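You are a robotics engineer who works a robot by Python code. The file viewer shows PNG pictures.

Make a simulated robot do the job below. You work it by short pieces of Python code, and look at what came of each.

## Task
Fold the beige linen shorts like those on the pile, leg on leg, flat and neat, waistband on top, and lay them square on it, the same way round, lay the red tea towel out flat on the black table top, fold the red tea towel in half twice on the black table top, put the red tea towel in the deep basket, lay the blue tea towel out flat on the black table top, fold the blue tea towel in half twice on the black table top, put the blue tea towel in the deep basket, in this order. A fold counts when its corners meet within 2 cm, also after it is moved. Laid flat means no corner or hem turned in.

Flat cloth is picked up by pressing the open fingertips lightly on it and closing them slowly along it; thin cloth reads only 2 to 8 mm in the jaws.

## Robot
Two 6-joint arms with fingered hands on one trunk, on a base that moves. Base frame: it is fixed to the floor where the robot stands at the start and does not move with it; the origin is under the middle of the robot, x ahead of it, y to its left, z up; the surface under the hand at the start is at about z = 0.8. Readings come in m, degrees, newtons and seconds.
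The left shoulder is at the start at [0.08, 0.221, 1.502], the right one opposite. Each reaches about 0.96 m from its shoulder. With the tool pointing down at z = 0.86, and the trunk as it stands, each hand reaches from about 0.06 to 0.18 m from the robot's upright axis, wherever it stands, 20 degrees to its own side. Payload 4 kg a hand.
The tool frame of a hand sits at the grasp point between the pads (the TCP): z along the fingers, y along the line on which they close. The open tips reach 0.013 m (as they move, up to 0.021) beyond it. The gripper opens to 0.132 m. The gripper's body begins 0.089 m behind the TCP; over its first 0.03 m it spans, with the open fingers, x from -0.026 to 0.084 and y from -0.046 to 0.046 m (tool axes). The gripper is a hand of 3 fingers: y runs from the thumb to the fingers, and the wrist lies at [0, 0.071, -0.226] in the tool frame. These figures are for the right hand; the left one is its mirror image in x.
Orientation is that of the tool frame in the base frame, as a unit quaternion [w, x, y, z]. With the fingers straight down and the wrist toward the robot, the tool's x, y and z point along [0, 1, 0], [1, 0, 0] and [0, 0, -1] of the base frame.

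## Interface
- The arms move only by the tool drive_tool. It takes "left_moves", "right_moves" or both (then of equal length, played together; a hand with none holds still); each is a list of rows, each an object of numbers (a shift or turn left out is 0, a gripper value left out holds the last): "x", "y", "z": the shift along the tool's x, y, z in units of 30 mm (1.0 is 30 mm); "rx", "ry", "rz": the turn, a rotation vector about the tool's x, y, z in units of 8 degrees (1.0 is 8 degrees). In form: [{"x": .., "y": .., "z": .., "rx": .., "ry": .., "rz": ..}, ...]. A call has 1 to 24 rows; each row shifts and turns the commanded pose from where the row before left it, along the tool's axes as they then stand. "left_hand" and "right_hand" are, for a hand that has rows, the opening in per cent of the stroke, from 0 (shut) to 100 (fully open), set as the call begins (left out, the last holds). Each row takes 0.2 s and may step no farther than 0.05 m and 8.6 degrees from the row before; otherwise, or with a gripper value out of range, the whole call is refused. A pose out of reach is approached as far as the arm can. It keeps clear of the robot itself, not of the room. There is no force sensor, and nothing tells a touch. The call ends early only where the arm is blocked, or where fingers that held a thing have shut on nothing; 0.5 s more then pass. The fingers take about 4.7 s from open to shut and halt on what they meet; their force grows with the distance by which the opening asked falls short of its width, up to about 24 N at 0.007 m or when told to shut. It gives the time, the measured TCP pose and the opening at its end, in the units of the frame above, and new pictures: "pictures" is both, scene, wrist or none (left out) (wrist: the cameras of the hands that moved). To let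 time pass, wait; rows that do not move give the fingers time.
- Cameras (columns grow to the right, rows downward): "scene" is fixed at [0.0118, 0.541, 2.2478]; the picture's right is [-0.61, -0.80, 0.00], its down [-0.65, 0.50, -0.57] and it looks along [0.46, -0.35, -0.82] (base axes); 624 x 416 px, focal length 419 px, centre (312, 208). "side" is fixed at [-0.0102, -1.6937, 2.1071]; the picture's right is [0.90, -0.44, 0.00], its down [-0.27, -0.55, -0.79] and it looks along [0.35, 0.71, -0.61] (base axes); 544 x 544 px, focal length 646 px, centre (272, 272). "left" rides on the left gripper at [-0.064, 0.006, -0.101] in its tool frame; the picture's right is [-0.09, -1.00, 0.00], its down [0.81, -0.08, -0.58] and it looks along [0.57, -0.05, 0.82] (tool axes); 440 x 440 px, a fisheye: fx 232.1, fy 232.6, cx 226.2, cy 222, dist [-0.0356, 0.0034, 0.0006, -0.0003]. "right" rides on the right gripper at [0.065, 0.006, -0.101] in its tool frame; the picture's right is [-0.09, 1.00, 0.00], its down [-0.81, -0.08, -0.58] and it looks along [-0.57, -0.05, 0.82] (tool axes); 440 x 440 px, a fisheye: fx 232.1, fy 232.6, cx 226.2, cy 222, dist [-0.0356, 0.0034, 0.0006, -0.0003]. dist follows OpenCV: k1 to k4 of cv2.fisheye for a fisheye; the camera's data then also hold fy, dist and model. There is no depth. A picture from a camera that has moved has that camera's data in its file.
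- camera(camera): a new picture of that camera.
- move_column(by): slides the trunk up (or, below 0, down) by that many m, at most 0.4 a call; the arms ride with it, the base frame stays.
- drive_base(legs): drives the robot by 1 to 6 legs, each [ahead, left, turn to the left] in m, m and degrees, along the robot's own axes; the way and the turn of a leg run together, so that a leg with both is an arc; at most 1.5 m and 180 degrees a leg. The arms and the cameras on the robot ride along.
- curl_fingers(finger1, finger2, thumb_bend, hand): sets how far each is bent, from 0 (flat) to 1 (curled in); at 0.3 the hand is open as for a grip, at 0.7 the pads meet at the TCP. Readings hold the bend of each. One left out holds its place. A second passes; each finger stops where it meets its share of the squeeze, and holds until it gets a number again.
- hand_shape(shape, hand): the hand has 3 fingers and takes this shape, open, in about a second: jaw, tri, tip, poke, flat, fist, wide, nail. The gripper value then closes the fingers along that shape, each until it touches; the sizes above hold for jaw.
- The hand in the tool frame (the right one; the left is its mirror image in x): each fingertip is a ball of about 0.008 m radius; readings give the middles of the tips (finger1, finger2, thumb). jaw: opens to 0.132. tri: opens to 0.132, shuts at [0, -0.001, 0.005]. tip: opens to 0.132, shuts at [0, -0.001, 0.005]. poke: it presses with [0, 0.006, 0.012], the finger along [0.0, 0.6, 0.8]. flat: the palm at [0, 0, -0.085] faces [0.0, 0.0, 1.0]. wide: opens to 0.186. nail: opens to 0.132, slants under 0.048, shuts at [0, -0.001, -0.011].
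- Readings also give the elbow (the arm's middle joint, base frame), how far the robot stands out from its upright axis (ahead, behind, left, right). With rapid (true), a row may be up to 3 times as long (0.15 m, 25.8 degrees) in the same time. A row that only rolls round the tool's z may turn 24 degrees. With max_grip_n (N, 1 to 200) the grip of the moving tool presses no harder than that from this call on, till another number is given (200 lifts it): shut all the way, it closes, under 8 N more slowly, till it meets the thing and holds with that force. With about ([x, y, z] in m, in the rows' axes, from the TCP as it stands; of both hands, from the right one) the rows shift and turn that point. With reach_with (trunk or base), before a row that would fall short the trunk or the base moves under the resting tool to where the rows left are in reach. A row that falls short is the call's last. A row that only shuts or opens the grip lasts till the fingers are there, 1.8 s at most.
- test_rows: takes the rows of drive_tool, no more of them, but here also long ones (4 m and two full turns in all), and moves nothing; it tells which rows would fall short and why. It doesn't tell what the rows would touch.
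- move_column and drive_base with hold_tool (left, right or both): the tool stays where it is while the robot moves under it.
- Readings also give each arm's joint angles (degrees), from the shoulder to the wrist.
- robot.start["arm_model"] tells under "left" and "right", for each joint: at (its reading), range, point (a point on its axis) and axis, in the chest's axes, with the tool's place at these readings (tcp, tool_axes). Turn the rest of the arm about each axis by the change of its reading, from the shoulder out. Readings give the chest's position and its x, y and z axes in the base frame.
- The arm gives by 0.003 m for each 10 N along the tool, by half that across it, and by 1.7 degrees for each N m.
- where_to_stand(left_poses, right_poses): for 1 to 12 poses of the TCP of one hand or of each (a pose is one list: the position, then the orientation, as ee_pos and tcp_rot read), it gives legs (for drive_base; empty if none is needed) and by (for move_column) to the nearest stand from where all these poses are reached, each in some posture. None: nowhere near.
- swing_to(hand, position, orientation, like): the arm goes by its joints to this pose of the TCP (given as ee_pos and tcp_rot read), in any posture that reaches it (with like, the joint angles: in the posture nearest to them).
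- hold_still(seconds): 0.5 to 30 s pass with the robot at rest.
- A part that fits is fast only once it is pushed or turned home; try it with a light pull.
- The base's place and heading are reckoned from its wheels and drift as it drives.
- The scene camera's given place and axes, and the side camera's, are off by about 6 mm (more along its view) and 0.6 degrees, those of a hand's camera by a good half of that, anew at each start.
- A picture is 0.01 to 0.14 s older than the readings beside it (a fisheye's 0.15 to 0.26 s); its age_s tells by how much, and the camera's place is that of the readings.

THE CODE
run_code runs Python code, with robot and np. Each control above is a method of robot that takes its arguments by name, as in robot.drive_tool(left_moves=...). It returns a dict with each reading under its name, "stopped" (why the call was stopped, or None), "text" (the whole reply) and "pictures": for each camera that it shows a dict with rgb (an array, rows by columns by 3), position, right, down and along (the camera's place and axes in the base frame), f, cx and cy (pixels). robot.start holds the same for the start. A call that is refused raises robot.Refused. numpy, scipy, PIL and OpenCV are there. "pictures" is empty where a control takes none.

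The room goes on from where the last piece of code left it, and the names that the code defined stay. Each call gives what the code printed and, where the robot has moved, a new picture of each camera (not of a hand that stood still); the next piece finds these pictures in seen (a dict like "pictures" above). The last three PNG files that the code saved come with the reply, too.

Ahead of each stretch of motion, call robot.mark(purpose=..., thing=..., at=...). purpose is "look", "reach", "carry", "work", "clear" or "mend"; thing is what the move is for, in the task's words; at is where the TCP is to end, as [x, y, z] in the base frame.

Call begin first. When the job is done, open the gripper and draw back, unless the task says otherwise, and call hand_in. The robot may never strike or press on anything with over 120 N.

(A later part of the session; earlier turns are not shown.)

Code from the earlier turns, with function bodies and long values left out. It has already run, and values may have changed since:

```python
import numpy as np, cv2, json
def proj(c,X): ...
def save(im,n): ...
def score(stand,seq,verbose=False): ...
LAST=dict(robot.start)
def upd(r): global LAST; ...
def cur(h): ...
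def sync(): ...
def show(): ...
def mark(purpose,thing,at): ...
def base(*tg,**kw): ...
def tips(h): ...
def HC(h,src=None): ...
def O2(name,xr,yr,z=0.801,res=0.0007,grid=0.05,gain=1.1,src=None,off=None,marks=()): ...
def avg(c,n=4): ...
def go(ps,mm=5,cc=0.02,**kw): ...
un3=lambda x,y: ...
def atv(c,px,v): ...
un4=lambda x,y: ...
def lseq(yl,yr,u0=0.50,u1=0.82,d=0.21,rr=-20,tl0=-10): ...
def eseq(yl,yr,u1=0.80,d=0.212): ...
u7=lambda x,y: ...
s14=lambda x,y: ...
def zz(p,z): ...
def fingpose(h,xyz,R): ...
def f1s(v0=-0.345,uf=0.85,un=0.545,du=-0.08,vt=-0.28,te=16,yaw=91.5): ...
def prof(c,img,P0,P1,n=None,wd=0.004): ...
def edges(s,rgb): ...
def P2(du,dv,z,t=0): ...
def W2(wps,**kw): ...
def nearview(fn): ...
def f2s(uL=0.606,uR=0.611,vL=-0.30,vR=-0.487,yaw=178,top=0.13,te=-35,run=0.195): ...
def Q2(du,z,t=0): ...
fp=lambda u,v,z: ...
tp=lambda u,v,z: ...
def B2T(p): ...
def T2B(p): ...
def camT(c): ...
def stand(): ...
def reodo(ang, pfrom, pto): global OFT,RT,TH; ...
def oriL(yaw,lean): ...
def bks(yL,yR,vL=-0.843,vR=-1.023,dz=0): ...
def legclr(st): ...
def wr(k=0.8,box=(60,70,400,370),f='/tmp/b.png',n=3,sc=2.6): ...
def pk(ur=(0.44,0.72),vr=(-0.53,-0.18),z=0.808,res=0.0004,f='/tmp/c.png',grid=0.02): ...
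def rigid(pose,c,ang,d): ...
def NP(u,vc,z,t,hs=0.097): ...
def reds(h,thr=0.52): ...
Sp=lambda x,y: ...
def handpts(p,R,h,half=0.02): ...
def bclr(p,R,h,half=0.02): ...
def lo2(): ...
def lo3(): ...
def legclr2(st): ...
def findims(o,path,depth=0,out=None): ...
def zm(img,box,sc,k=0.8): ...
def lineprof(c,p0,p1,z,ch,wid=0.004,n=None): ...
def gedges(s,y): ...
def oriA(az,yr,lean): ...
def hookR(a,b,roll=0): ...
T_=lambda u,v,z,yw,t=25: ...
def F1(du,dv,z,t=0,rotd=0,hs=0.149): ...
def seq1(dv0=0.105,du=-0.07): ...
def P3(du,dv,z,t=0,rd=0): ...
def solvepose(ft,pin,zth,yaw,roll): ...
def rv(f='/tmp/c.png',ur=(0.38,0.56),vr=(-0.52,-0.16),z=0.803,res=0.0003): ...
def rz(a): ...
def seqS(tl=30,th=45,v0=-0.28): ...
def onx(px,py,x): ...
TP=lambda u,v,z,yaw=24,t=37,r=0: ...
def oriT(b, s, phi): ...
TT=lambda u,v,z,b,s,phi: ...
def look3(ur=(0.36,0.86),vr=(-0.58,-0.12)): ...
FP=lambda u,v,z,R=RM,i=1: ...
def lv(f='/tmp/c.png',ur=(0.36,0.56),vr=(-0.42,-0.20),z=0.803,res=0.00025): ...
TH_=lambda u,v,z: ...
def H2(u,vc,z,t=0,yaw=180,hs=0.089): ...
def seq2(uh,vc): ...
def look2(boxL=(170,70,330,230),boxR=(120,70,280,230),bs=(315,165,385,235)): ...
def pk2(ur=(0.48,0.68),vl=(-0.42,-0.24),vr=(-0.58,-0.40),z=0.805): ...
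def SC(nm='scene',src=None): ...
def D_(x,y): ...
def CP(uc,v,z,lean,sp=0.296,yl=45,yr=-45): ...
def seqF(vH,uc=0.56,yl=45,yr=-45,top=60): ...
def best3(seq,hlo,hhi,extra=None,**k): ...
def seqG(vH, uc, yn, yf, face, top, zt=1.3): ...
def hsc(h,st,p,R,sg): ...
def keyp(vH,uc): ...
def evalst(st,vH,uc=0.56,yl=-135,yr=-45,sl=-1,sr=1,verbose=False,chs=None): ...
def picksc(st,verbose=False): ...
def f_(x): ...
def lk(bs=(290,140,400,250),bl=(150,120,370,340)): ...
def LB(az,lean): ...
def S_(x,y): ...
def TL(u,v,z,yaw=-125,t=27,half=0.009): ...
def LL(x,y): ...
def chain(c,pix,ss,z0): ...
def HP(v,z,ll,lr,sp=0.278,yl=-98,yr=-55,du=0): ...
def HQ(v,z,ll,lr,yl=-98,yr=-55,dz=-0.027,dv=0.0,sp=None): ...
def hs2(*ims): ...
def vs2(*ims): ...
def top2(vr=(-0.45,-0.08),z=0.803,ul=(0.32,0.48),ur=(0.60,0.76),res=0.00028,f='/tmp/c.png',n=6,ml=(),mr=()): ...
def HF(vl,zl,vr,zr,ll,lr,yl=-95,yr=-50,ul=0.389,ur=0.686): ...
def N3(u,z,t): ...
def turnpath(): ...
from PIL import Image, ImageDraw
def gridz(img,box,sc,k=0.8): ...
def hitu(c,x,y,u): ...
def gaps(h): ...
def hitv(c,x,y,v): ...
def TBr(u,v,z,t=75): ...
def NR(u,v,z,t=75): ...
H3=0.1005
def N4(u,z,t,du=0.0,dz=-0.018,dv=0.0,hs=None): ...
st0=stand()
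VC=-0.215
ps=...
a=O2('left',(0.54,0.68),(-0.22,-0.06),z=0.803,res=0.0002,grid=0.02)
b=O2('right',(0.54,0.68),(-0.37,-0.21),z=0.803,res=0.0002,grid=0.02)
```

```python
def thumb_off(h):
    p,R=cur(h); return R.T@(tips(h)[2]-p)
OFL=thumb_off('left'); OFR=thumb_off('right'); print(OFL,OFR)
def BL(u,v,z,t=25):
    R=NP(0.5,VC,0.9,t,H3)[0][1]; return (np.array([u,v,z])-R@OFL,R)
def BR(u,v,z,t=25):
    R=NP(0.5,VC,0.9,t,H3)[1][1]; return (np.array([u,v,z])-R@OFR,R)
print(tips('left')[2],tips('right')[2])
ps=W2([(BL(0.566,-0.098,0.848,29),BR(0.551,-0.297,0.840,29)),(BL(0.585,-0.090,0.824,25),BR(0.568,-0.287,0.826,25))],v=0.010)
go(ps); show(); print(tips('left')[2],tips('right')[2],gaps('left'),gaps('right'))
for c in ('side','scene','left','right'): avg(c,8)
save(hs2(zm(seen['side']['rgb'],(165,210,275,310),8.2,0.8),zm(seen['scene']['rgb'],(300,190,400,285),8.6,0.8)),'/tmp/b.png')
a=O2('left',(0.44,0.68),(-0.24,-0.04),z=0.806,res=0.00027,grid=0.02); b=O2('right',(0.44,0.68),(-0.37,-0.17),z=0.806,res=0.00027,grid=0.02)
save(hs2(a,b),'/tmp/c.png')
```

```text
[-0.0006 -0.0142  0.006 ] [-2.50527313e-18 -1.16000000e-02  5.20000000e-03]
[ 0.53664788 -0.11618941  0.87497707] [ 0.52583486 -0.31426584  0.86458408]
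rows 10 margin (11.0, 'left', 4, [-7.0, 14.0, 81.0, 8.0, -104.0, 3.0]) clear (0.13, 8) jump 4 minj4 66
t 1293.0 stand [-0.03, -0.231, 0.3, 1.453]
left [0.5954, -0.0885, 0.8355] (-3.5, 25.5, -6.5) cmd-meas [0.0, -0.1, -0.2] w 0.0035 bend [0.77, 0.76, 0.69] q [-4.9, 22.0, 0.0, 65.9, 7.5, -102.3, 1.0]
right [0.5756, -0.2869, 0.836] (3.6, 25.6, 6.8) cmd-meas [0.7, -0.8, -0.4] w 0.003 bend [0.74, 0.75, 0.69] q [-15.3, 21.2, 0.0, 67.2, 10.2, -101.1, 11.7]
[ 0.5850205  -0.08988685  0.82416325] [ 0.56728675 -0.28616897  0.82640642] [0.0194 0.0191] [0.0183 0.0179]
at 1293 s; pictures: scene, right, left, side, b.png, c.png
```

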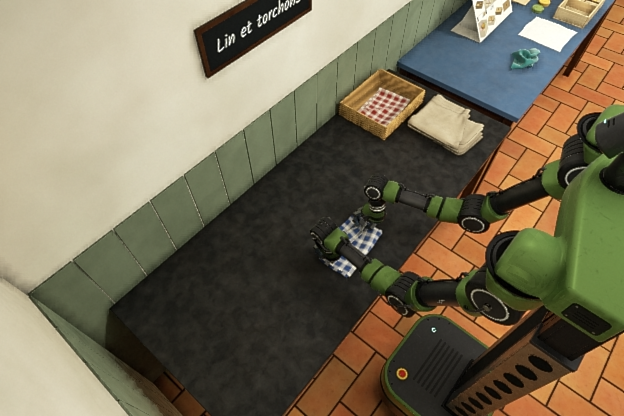

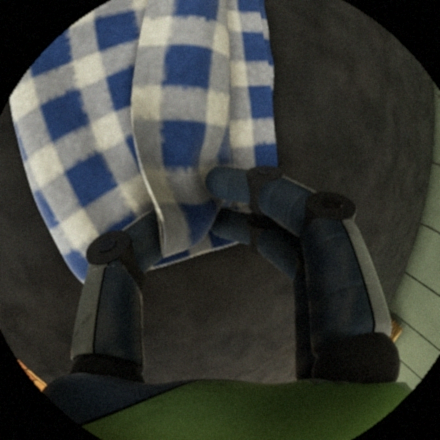

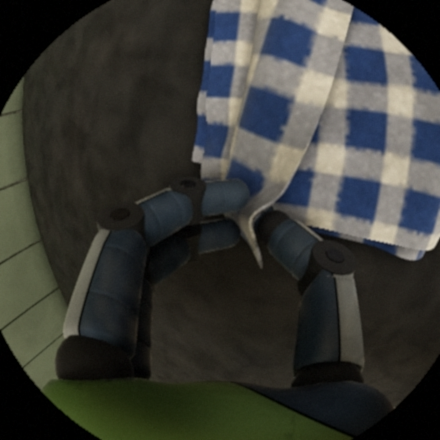

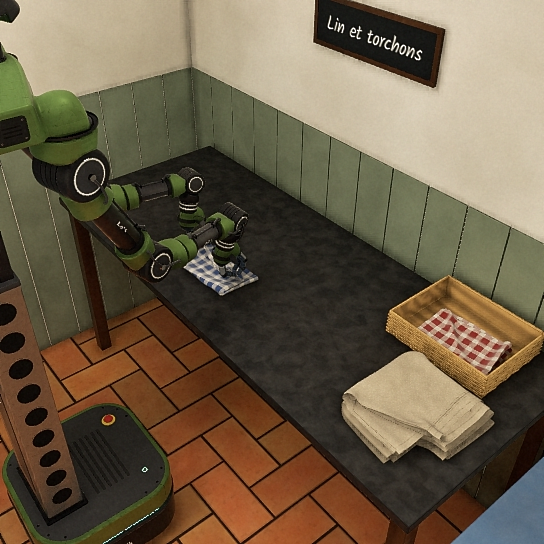

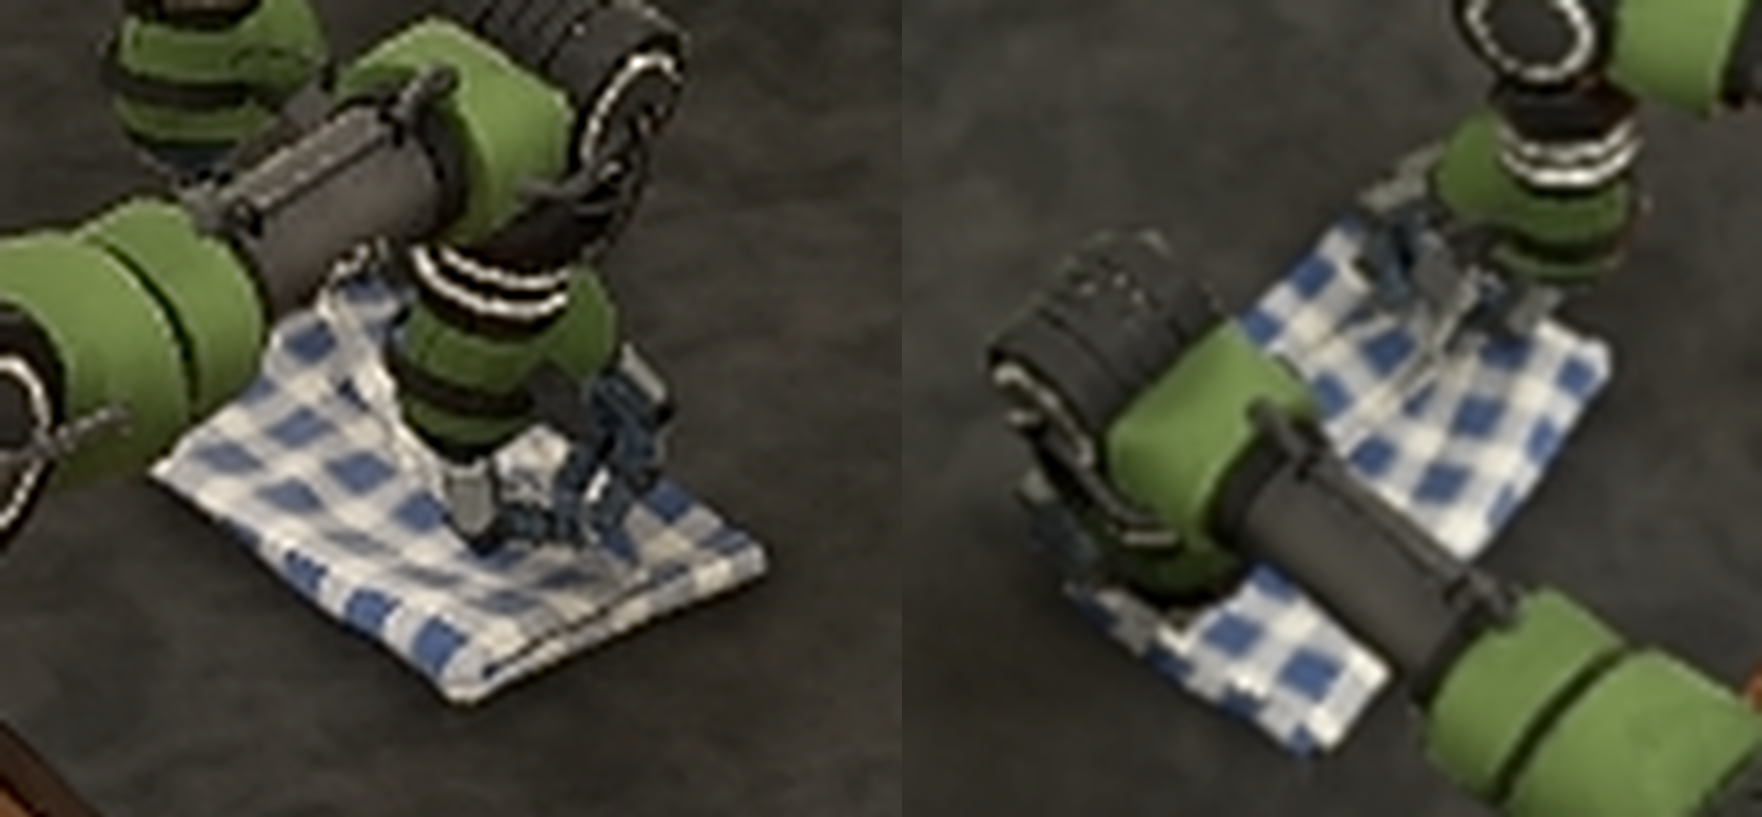

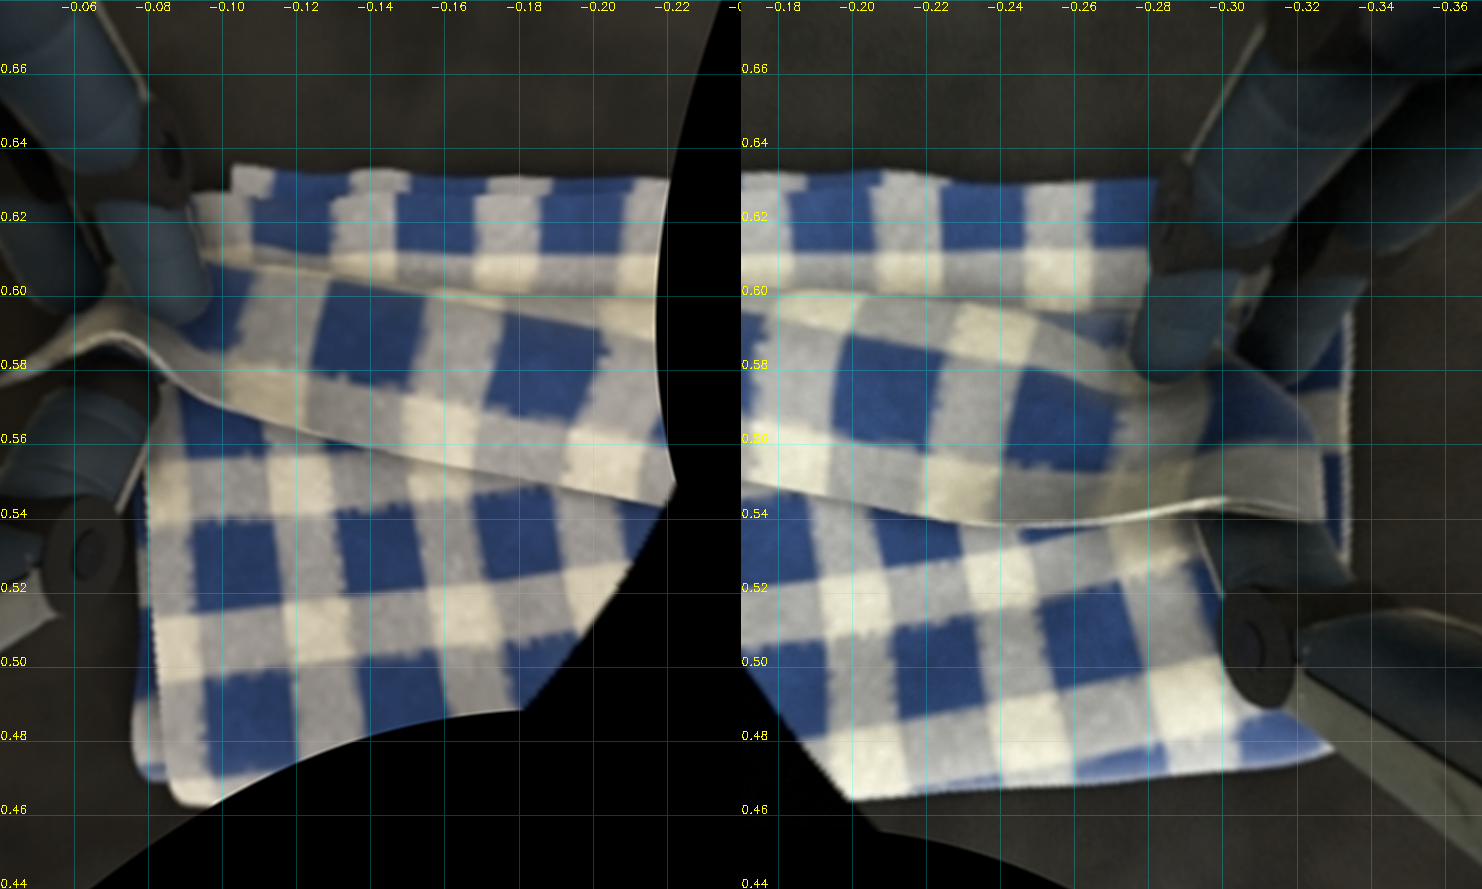

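```python
mark('work','blue tea towel: even up the lying hem corners',[0.598,-0.109,0.822])
ps=W2([(BL(0.585,-0.090,0.8112),BR(0.562,-0.289,0.826))],v=0.004)
go(ps); print(tips('left')[2])
ps=W2([(BL(0.587,-0.111,0.8112),BR(0.560,-0.297,0.826))],v=0.003)
go(ps); show(); print(tips('left')[2],tips('right')[2],gaps('left'),gaps('right'))
for c in ('side','left','right'): avg(c,8)
def both_top(ur=(0.44,0.68),z=0.806,res=0.00027):
    a=O2('left',ur,(-0.24,-0.04),z=z,res=res,grid=0.02,gain=1.3); b=O2('right',ur,(-0.37,-0.17),z=z,res=res,grid=0.02,gain=1.3)
    save(hs2(a,b),'/tmp/c.png')
both_top()
```

```text
rows 5 margin (13.7, 'left', 0, [-6.0, 22.0, 65.0, 8.0, -101.0, 1.0]) clear (0.13, 0) jump 1 minj4 63
[ 0.58489421 -0.09027934  0.81226325]
rows 9 margin (13.3, 'right', 7, [-14.0, 19.0, 70.0, 10.0, -102.0, 11.0]) clear (0.121, 8) jump 0 minj4 62
t 1296.4 stand [-0.03, -0.231, 0.3, 1.453]
left [0.5972, -0.1087, 0.8235] (-3.5, 25.5, -6.5) cmd-meas [0.1, -0.8, -1.0] w 0.0034 bend [0.77, 0.76, 0.69] q [-7.1, 23.2, 0.0, 62.1, 7.9, -99.4, 2.9]
right [0.5683, -0.2968, 0.8364] (3.6, 25.6, 6.8) cmd-meas [0.0, -0.9, -0.8] w 0.003 bend [0.74, 0.75, 0.69] q [-14.4, 19.5, 0.0, 69.8, 10.0, -102.1, 11.0]
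[ 0.58688136 -0.11015473  0.81216325] [ 0.56001202 -0.2961087   0.82680642] [0.0194 0.0191] [0.0183 0.0179]
at 1296 s; pictures: scene, right, left, side, c.png
```

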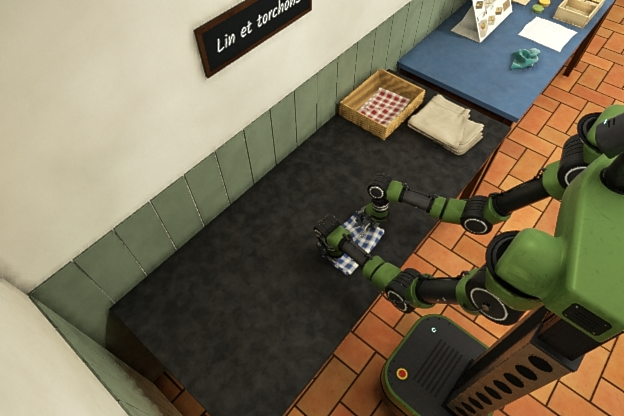

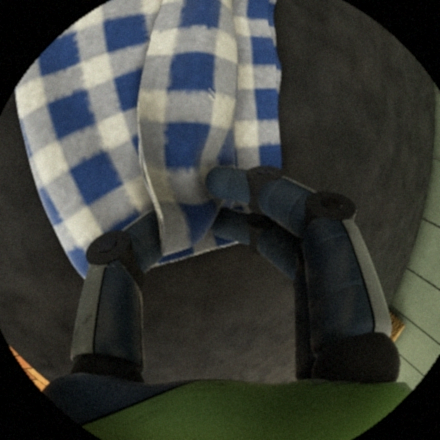

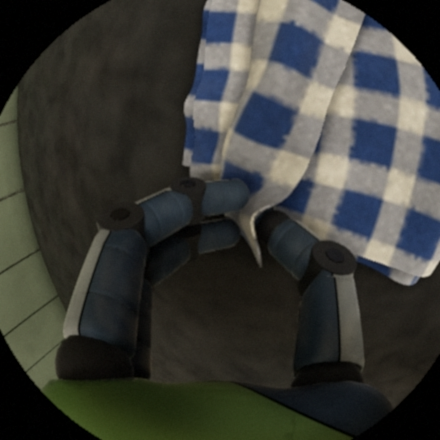

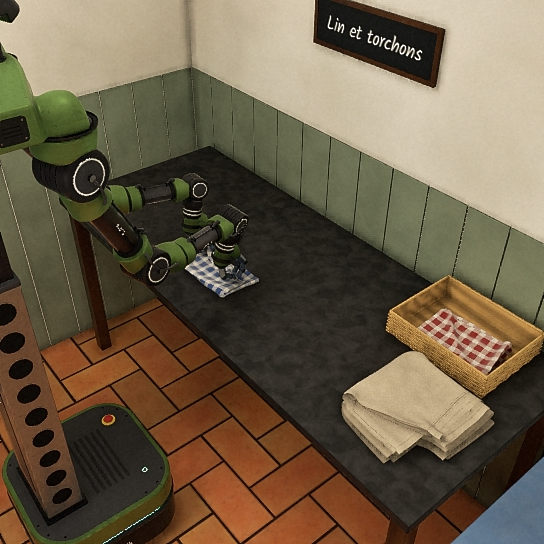

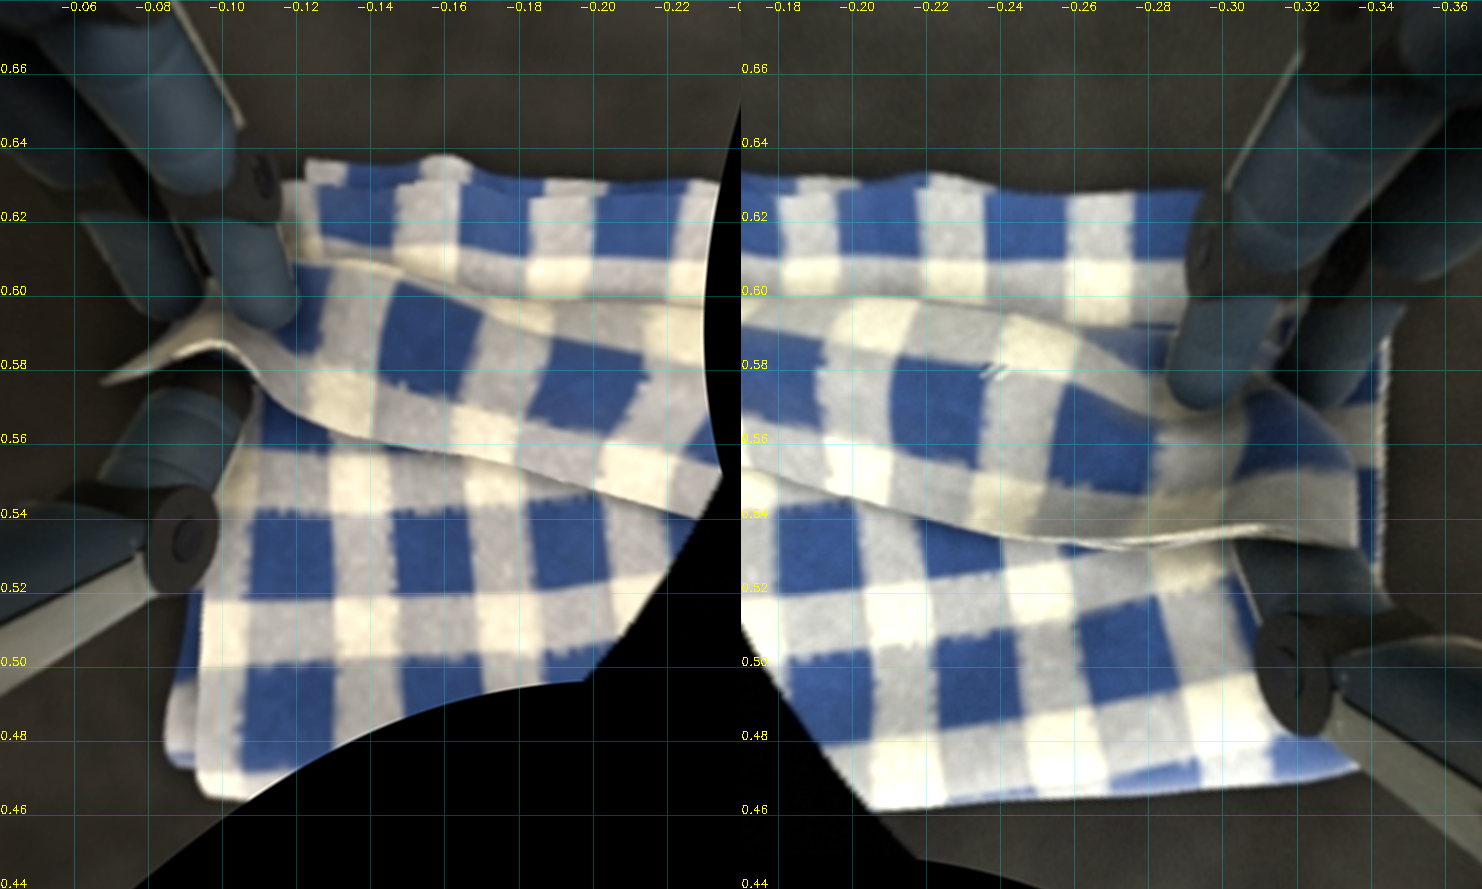

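```python
def oH(h,yaw,tilt,roll):
    # yaw about vertical, tilt (fingers ahead +), roll: wrist outward +
    s=1 if h=='left' else -1
    R0=np.array([[0,1,0],[1,0,0],[0,0,-1.]])
    from scipy.spatial.transform import Rotation as Ro
    return Ro.from_euler('z',yaw,degrees=True).as_matrix()@R0@Ro.from_euler('x',-tilt,degrees=True).as_matrix()@Ro.from_euler('y',-s*roll,degrees=True).as_matrix()
print(np.round(oH('left',0,25,8),3)); print(np.round(BL(0,0,0,25)[1],3))
print(np.round(oH('right',0,25,8),3)); print(np.round(BR(0,0,0,25)[1],3))
print(cur('left')[1].T@(tips('left')-cur('left')[0]).T)
print(cur('right')[1].T@(tips('right')-cur('right')[0]).T)
```

```text
[[ 0.059  0.906  0.419]
 [ 0.99   0.    -0.139]
 [-0.126  0.423 -0.897]]
[[ 0.059  0.906  0.419]
 [ 0.99   0.    -0.139]
 [-0.126  0.423 -0.897]]
[[-0.059  0.906  0.419]
 [ 0.99   0.     0.139]
 [ 0.126  0.423 -0.897]]
[[-0.059  0.906  0.419]
 [ 0.99   0.     0.139]
 [ 0.126  0.423 -0.897]]
[[-0.0127  0.0109 -0.0006]
 [-0.0034 -0.0019 -0.0142]
 [-0.0046 -0.003   0.006 ]]
[[ 1.21000000e-02 -1.17000000e-02  1.32721404e-17]
 [ 1.20000000e-03  5.00000000e-04 -1.16000000e-02]
 [ 2.00000000e-04 -1.00000000e-03  5.20000000e-03]]
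at 1296 s; pictures: none, as the robot has not moved
```

```python
def TBh(h,u,v,z,yaw=0,t=25,roll=8):
    R=oH(h,yaw,t,roll); off=OFL if h=='left' else OFR
    return (np.array([u,v,z])-R@off,R)
st0=stand()
hov=(TBh('left',0.565,-0.122,0.835),TBh('right',0.547,-0.312,0.835))
for ub in (0.15,0.18,0.2,0.22):
    for ch in (1.55,1.57,1.585):
        st=(ub,st0[1],0.3,ch)
        r=[score((ub,st0[1],0.3,1.453),[hov]),score(st,[hov])]
        for t in (0,-5,-10):
            r.append(score(st,[(TBh('left',0.553,-0.13,0.818,-5,t,10),TBh('right',0.54,-0.32,0.818,0,t,10))]))
        r.append(score(st,[(TBh('left',0.59,-0.12,0.818,0,0,8),TBh('right',0.57,-0.32,0.818,0,0,8))]))
        r.append(score(st,[(TBh('left',0.645,-0.12,0.822,0,8,8),TBh('right',0.645,-0.32,0.822,0,8,8))]))
        print(ub,ch,[round(float(np.ravel(x)[0]),1) for x in r])
print(LAST['text'][-700:])
```

```text
0.15 1.55 [5.9, 22.0, 4.7, 3.0, 1.7, 6.7, 14.1]
0.15 1.57 [5.9, 25.4, 9.0, 7.5, 1.2, 11.1, 11.3]
0.15 1.585 [5.9, 28.1, 12.6, 7.3, -15.4, 7.1, 3.8]
0.18 1.55 [6.6, 22.5, 3.5, 1.1, -0.4, 5.2, 11.6]
0.18 1.57 [6.6, 25.9, 7.5, 5.4, 4.2, 9.3, 15.9]
0.18 1.585 [6.6, 28.4, 10.7, 9.0, 6.4, 12.6, 15.8]
0.2 1.55 [7.3, 23.1, 3.1, 0.3, -1.7, 4.3, 10.4]
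0.2 1.57 [7.3, 26.4, 6.9, 4.4, 2.9, 8.4, 14.5]
0.2 1.585 [7.3, 28.9, 9.9, 7.7, 6.5, 11.6, 17.8]
0.22 1.55 [8.2, 23.8, 2.9, -0.2, -2.5, 3.7, 9.5]
0.22 1.57 [8.2, 27.1, 6.5, 3.7, 1.7, 7.6, 13.4]
0.22 1.585 [8.2, 29.6, 9.4, 6.8, 5.2, 10.6, 16.5]
ht_tcp_rot: [0.097, 0.653, 0.722, 0.207]
right_grip_width: 0.003
right_shape: fingers
right_bend: [0.74, 0.75, 0.69]
right_fingertips: [[0.0121, 0.0012, 0.0002], [-0.0117, 0.0005, -0.001], [0.0, -0.0116, 0.0052]]
right_joint angles: [-14.4, 19.5, 0.0, 69.8, 10.0, -102.1, 11.0]
right_elbow: [0.342, -0.349, 1.112]
left joints allow a turn about the tool's z of: [170.0, -160.0]
right joints allow a turn about the tool's z of: [150.0, -180.0]
trunk travel left (down, up): [-0.705, 0.135]
robot x, y, heading: [0.097, -0.1807, 4.1]
stands out: [0.66, 0.29, 0.3, 0.31]
chest position: [0.0985, -0.1844, 1.4528]
chest axes: [[0.9976, 0.0691, -0.0027], [-0.0691, 0.9976, -0.0001], [0.0026, 0.0003, 1.0]]
at 1296 s; pictures: none, as the robot has not moved
```

```python
mark('mend','blue tea towel: stand nearer to even up the lying corners',[0.575,-0.121,0.846])
ps=W2([(TBh('left',0.585,-0.112,0.822),TBh('right',0.558,-0.30,0.83)),hov],v=0.008)
go(ps)
base((0.18,st0[1],0.3),hold_tool='both')
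r=robot.move_column(by=0.13,hold_tool='both'); upd(r); print(r['stopped']); sync(); show(); print(gaps('left'),gaps('right'))
for c in ('side','left','right'): avg(c,8)
both_top()
```

```text
rows 7 margin (10.3, 'right', 6, [-13.0, 16.0, 76.0, 10.0, -105.0, 10.0]) clear (0.121, 0) jump 2 minj4 63
legs [[0.2098, -0.0011, 0.0]] -> [0.184, -0.237, -0.2, 1.453]
None
t 1305.9 stand [0.184, -0.237, -0.2, 1.582]
left [0.5792, -0.1215, 0.8464] (-3.6, 25.6, -6.6) cmd-meas [0.0, 0.0, 0.0] w 0.0034 bend [0.77, 0.76, 0.69] q [-14.7, -9.5, 0.0, 84.2, 9.7, -87.8, 8.6]
right [0.5583, -0.3134, 0.8458] (3.4, 25.6, 6.6) cmd-meas [0.0, 0.0, 0.0] w 0.003 bend [0.74, 0.75, 0.69] q [-22.8, -10.7, 0.0, 85.1, 11.6, -86.0, 16.4]
[0.0194 0.0191] [0.0183 0.0179]
at 1306 s; pictures: scene, right, left, side, c.png
```

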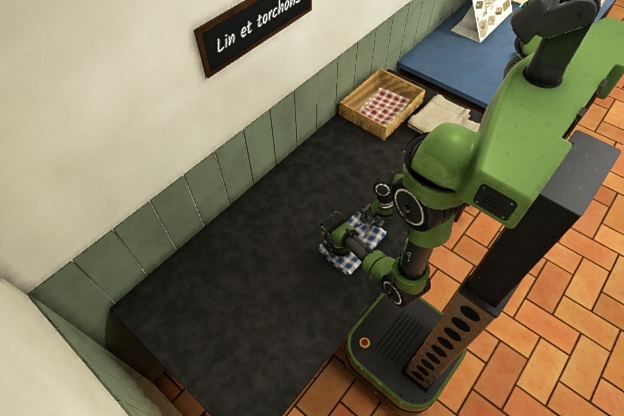

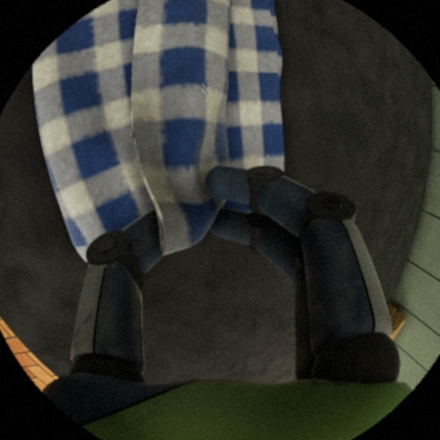

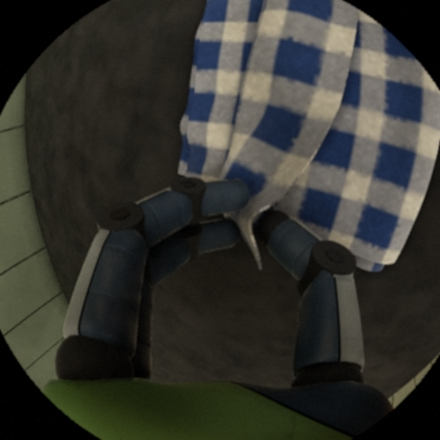

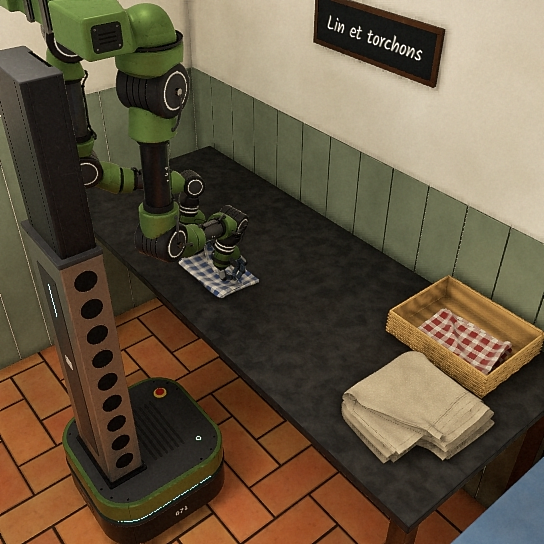

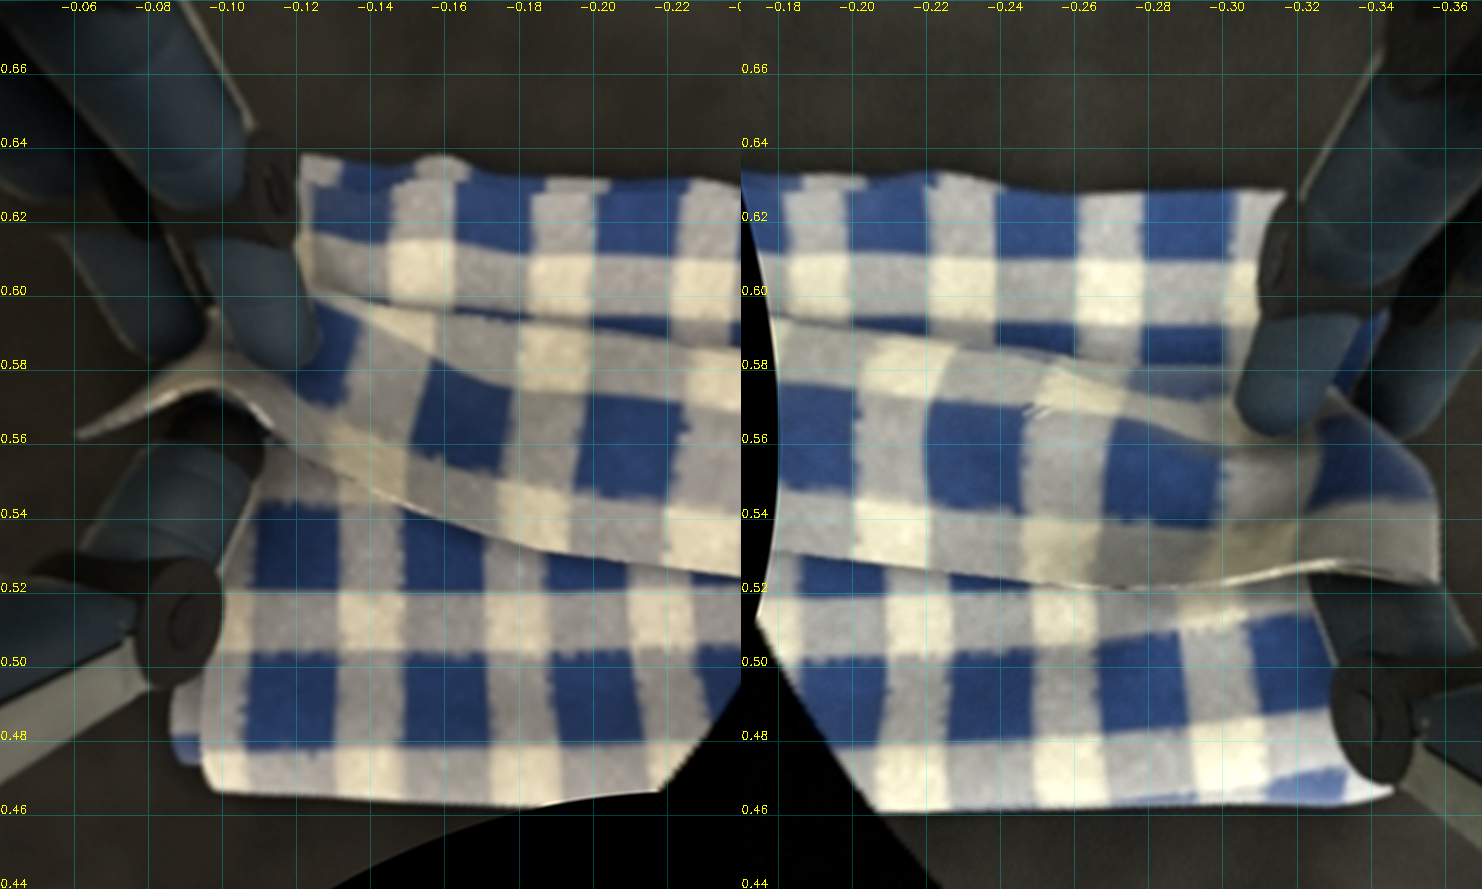

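```python
mark('mend','blue tea towel: pin the lower layer and stroke the upper one to the crease',[0.58,-0.135,0.83])
pa=(TBh('left',0.568,-0.132,0.829,-5,-7,10),TBh('right',0.547,-0.310,0.829,0,-7,10))
ps=W2([pa],v=0.004,w=4)
go(ps)
upd(robot.curl_fingers(finger2=0.42,hand='left')); upd(robot.curl_fingers(finger2=0.42,hand='right')); upd(robot.hold_still(seconds=0.8))
show(); print(gaps('left'),gaps('right')); print(tips('left')); print(tips('right'))
for c in ('side','left','right'): avg(c,8)
wr(k=0.65,box=(90,60,370,340),sc=2.8)
both_top()
```

```text
rows 10 margin (5.8, 'left', 9, [-11.0, 15.0, 49.0, 13.0, -109.0, 3.0]) clear (0.111, 9) jump 6 minj4 49
t 1312.0 stand [0.184, -0.237, -0.2, 1.582]
left [0.5828, -0.1316, 0.8333] (-3.8, -7.1, -9.7) cmd-meas [0.1, -0.0, -0.3] w 0.003 bend [0.77, 0.42, 0.69] q [-11.6, 15.6, 0.0, 48.2, 13.2, -109.7, 2.7]
right [0.559, -0.3106, 0.833] (-1.2, -7.1, 9.9) cmd-meas [0.1, -0.3, -0.3] w 0.0029 bend [0.74, 0.42, 0.69] q [-15.2, 11.3, 0.0, 54.3, 19.9, -109.2, 11.0]
[0.0196 0.068 ] [0.0182 0.0665]
[[ 0.5792243  -0.14310332  0.84035837]
 [ 0.63628556 -0.12622717  0.82025817]
 [ 0.56898184 -0.13097291  0.82893098]]
[[ 0.56002343 -0.29886333  0.83568357]
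 [ 0.61153974 -0.32148744  0.81945182]
 [ 0.54685872 -0.30964414  0.82931454]]
at 1312 s; pictures: scene, right, left, side, b.png, c.png
```

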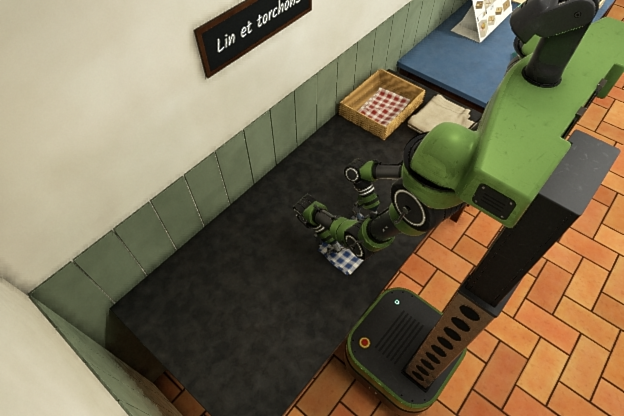

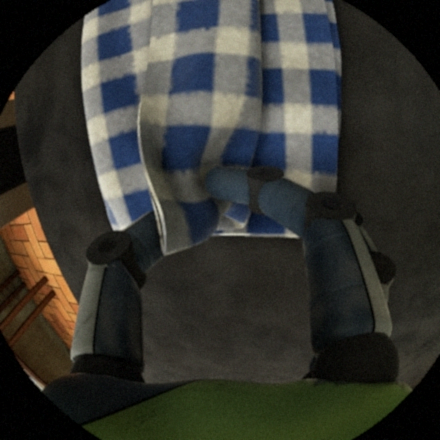

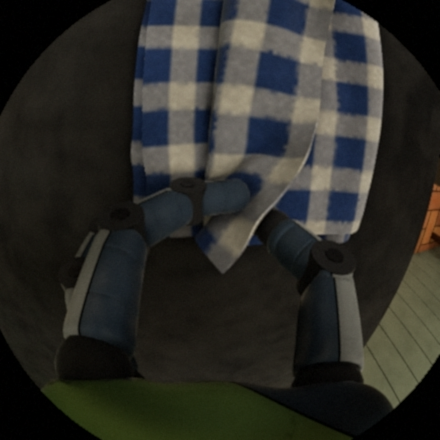

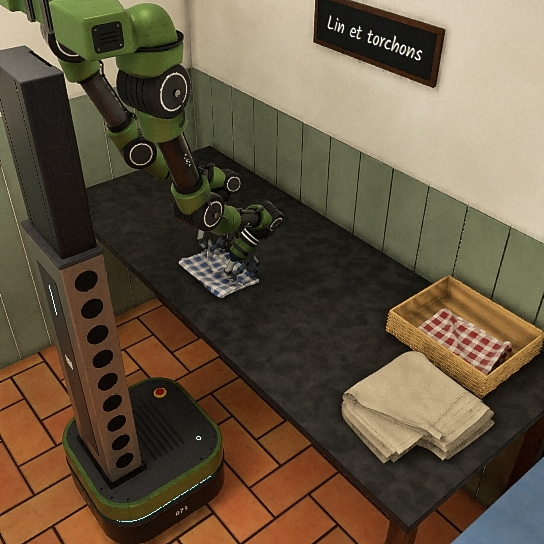

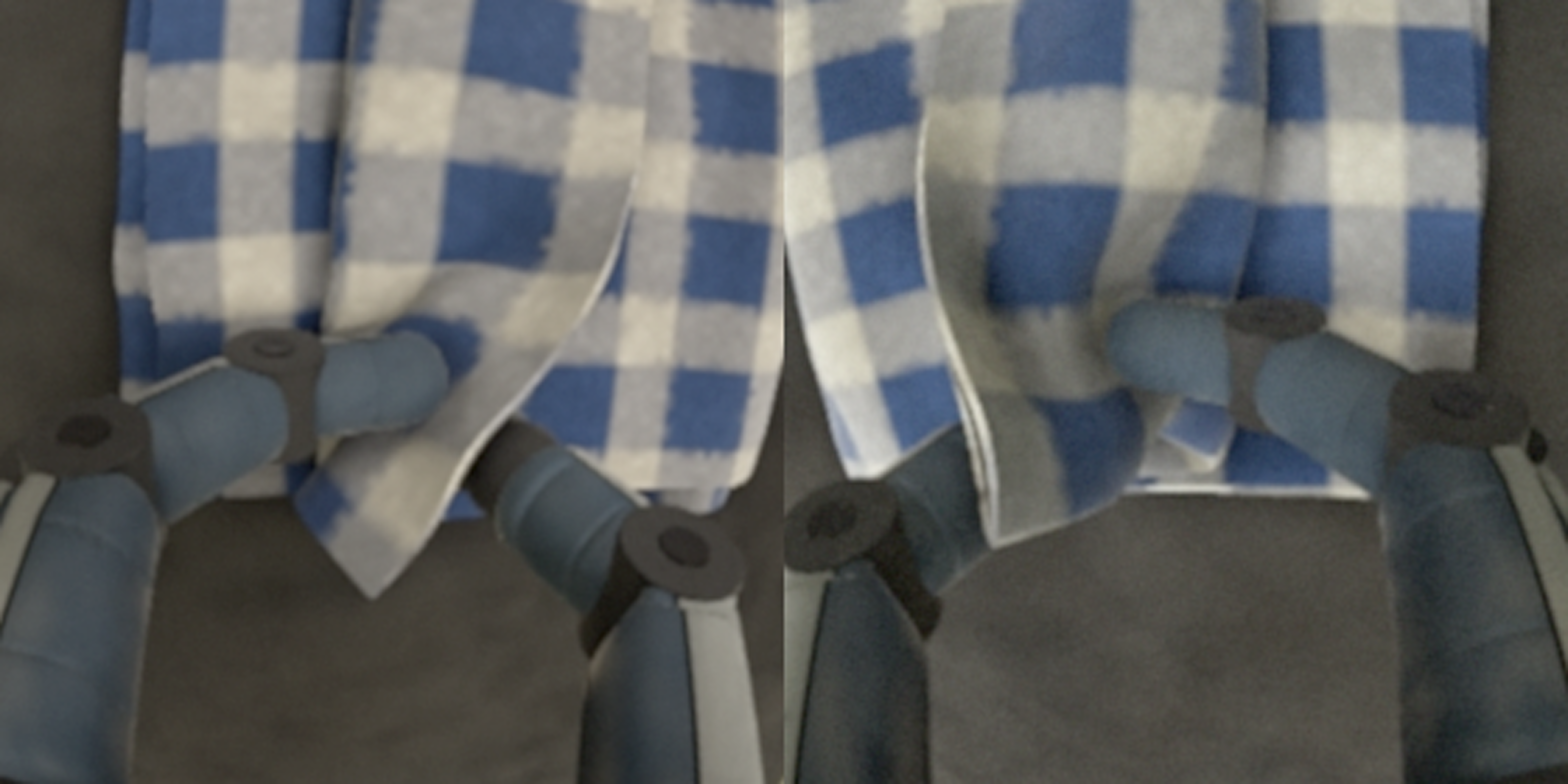

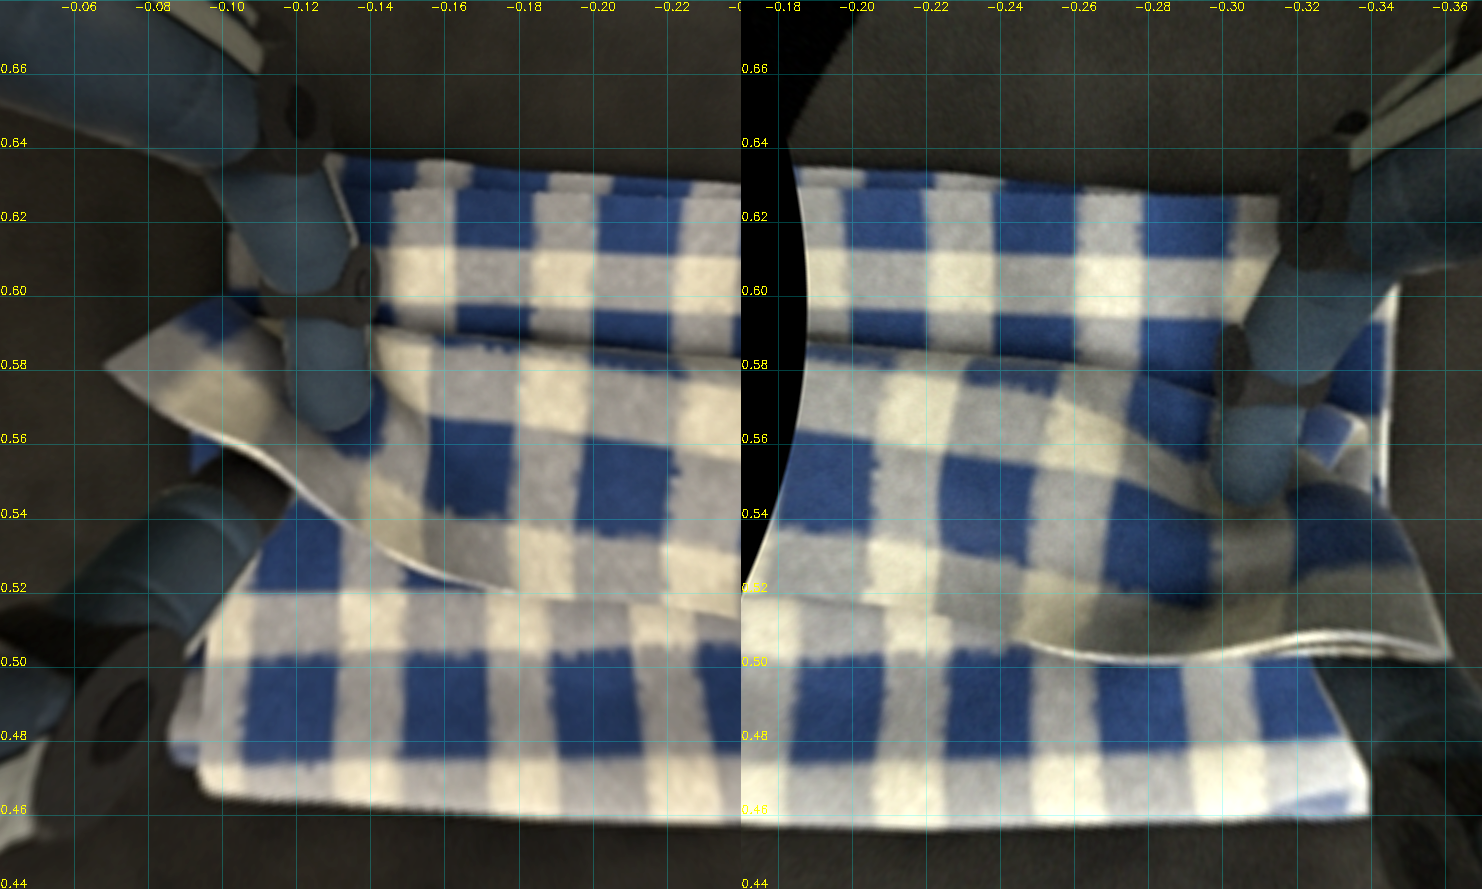

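```python
Ln=HC('left'); Rn=HC('right')
for h,c in (('left',Ln),('right',Rn)):
    im=Image.fromarray(np.asarray(zm(c['rgb'],(100,140,380,280) if h=='left' else (120,140,400,280),5,0.6)).astype(np.uint8)); d=ImageDraw.Draw(im); x0=100 if h=='left' else 120
    for t in tips(h):
        p=proj(c,t); r=232*0.008/np.linalg.norm(t-c['position'])
        d.ellipse([((p[0]+.5-x0-r)*5,(p[1]+.5-140-r)*5),((p[0]+.5-x0+r)*5,(p[1]+.5-140+r)*5)],outline=(255,255,0))
    if h=='left': a=np.array(im)
    else: b=np.array(im)
save(vs2(a,b),'/tmp/c.png')
```

```text
at 1312 s; pictures: c.png
```

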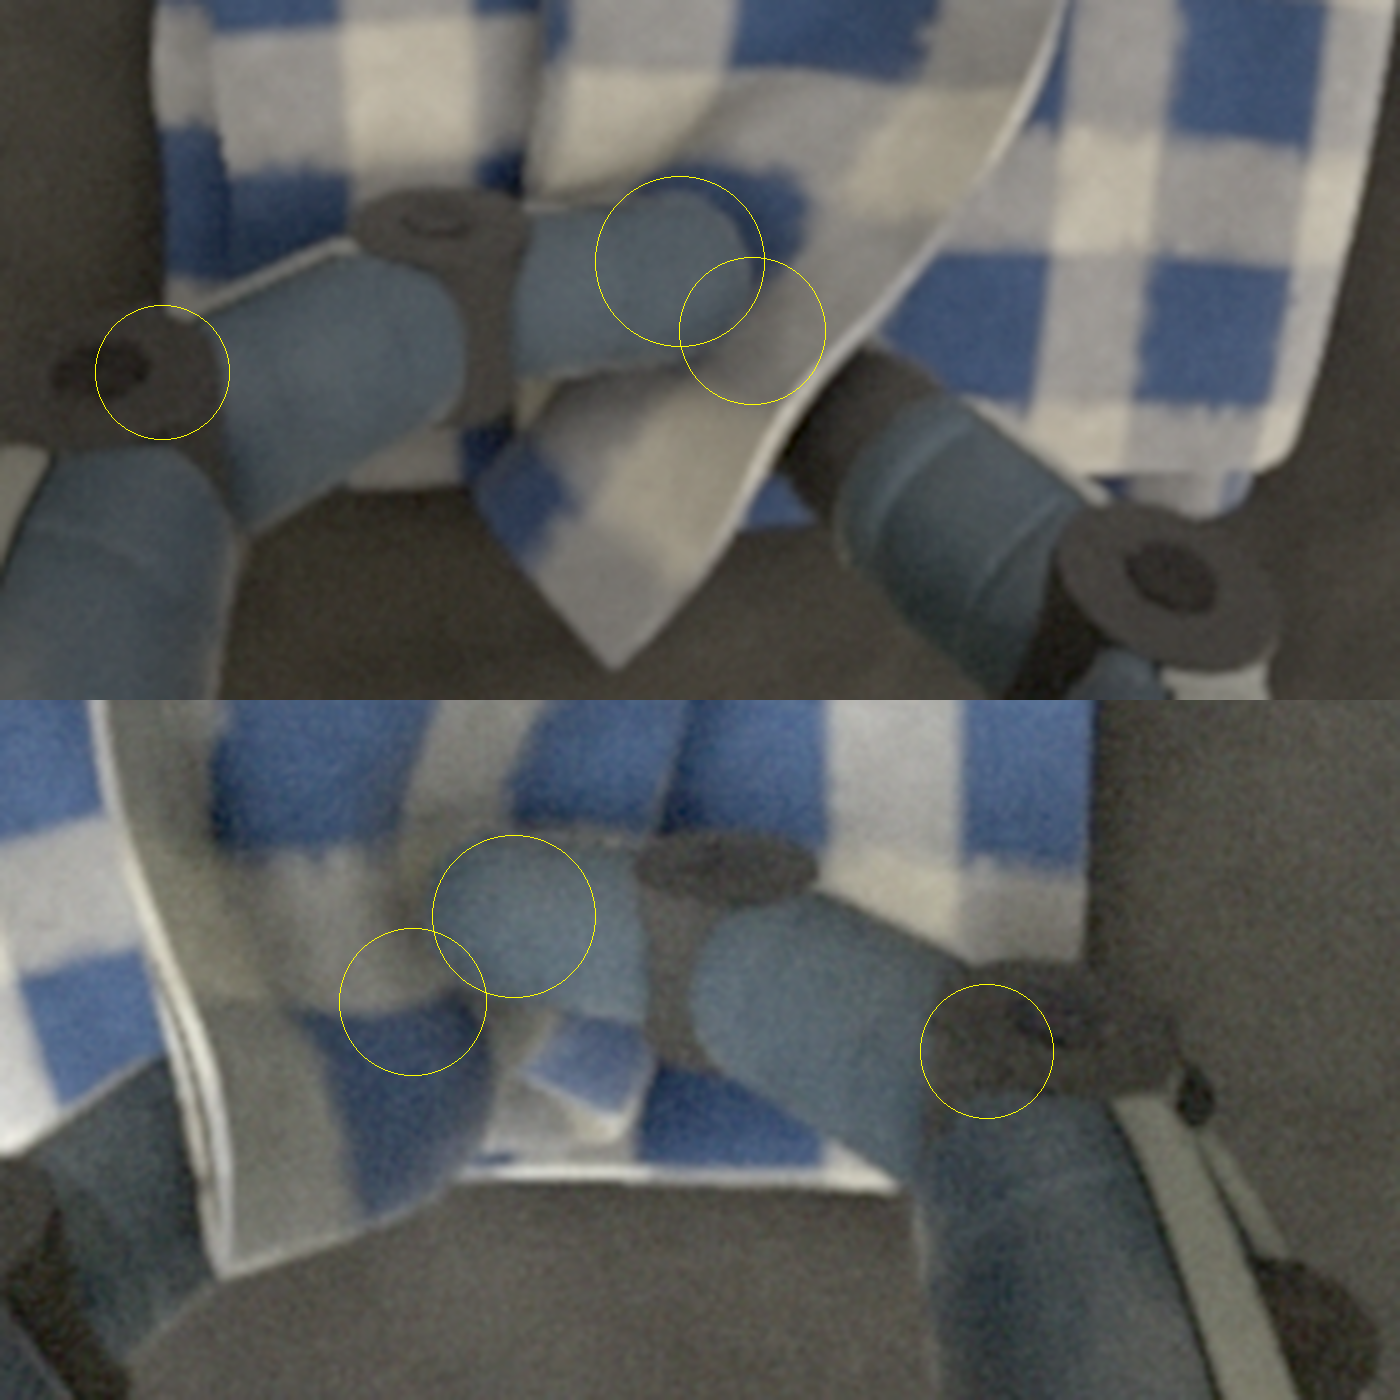

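```python
F2={h:cur(h)[1].T@(tips(h)[1]-cur(h)[0]) for h in ('left','right')}
RF={'left':oH('left',-5,-7,10),'right':oH('right',0,-7,10)}
def FB(h,u,v,z): return (np.array([u,v,z])-RF[h]@F2[h],RF[h])
ps=W2([(FB('left',0.635,-0.131,0.815),FB('right',0.612,-0.320,0.816)),(FB('left',0.635,-0.131,0.8083),FB('right',0.612,-0.320,0.8100))],v=0.003)
go(ps,mm=4); show(); print(tips('left')); print(tips('right')); print(gaps('left'),gaps('right'))
for c in ('side','left','right'): avg(c,8)
both_top()
```

```text
rows 7 margin (5.9, 'left', 0, [-11.0, 15.0, 49.0, 13.0, -109.0, 3.0]) clear (0.104, 2) jump 1 minj4 44
t 1313.8 stand [0.184, -0.237, -0.2, 1.582]
left [0.5819, -0.1368, 0.8226] (-3.7, -6.9, -9.8) cmd-meas [-0.3, 0.4, -1.1] w 0.0029 bend [0.77, 0.42, 0.69] q [-12.4, 17.2, 0.0, 43.8, 13.5, -106.6, 2.8]
right [0.5595, -0.3086, 0.8247] (-1.2, -7.0, 10.0) cmd-meas [-0.1, -0.5, -1.1] w 0.0029 bend [0.74, 0.42, 0.69] q [-15.4, 12.5, 0.0, 50.9, 19.8, -107.0, 10.4]
[[ 0.57827459 -0.14824655  0.82966416]
 [ 0.6353827  -0.13129952  0.80975757]
 [ 0.56805449 -0.13615479  0.81817596]]
[[ 0.56055362 -0.29689809  0.82740087]
 [ 0.61208884 -0.31951112  0.81121379]
 [ 0.54739598 -0.30766751  0.82099806]]
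[0.0196 0.068 ] [0.0182 0.0665]
at 1314 s; pictures: scene, right, left, side, c.png
```

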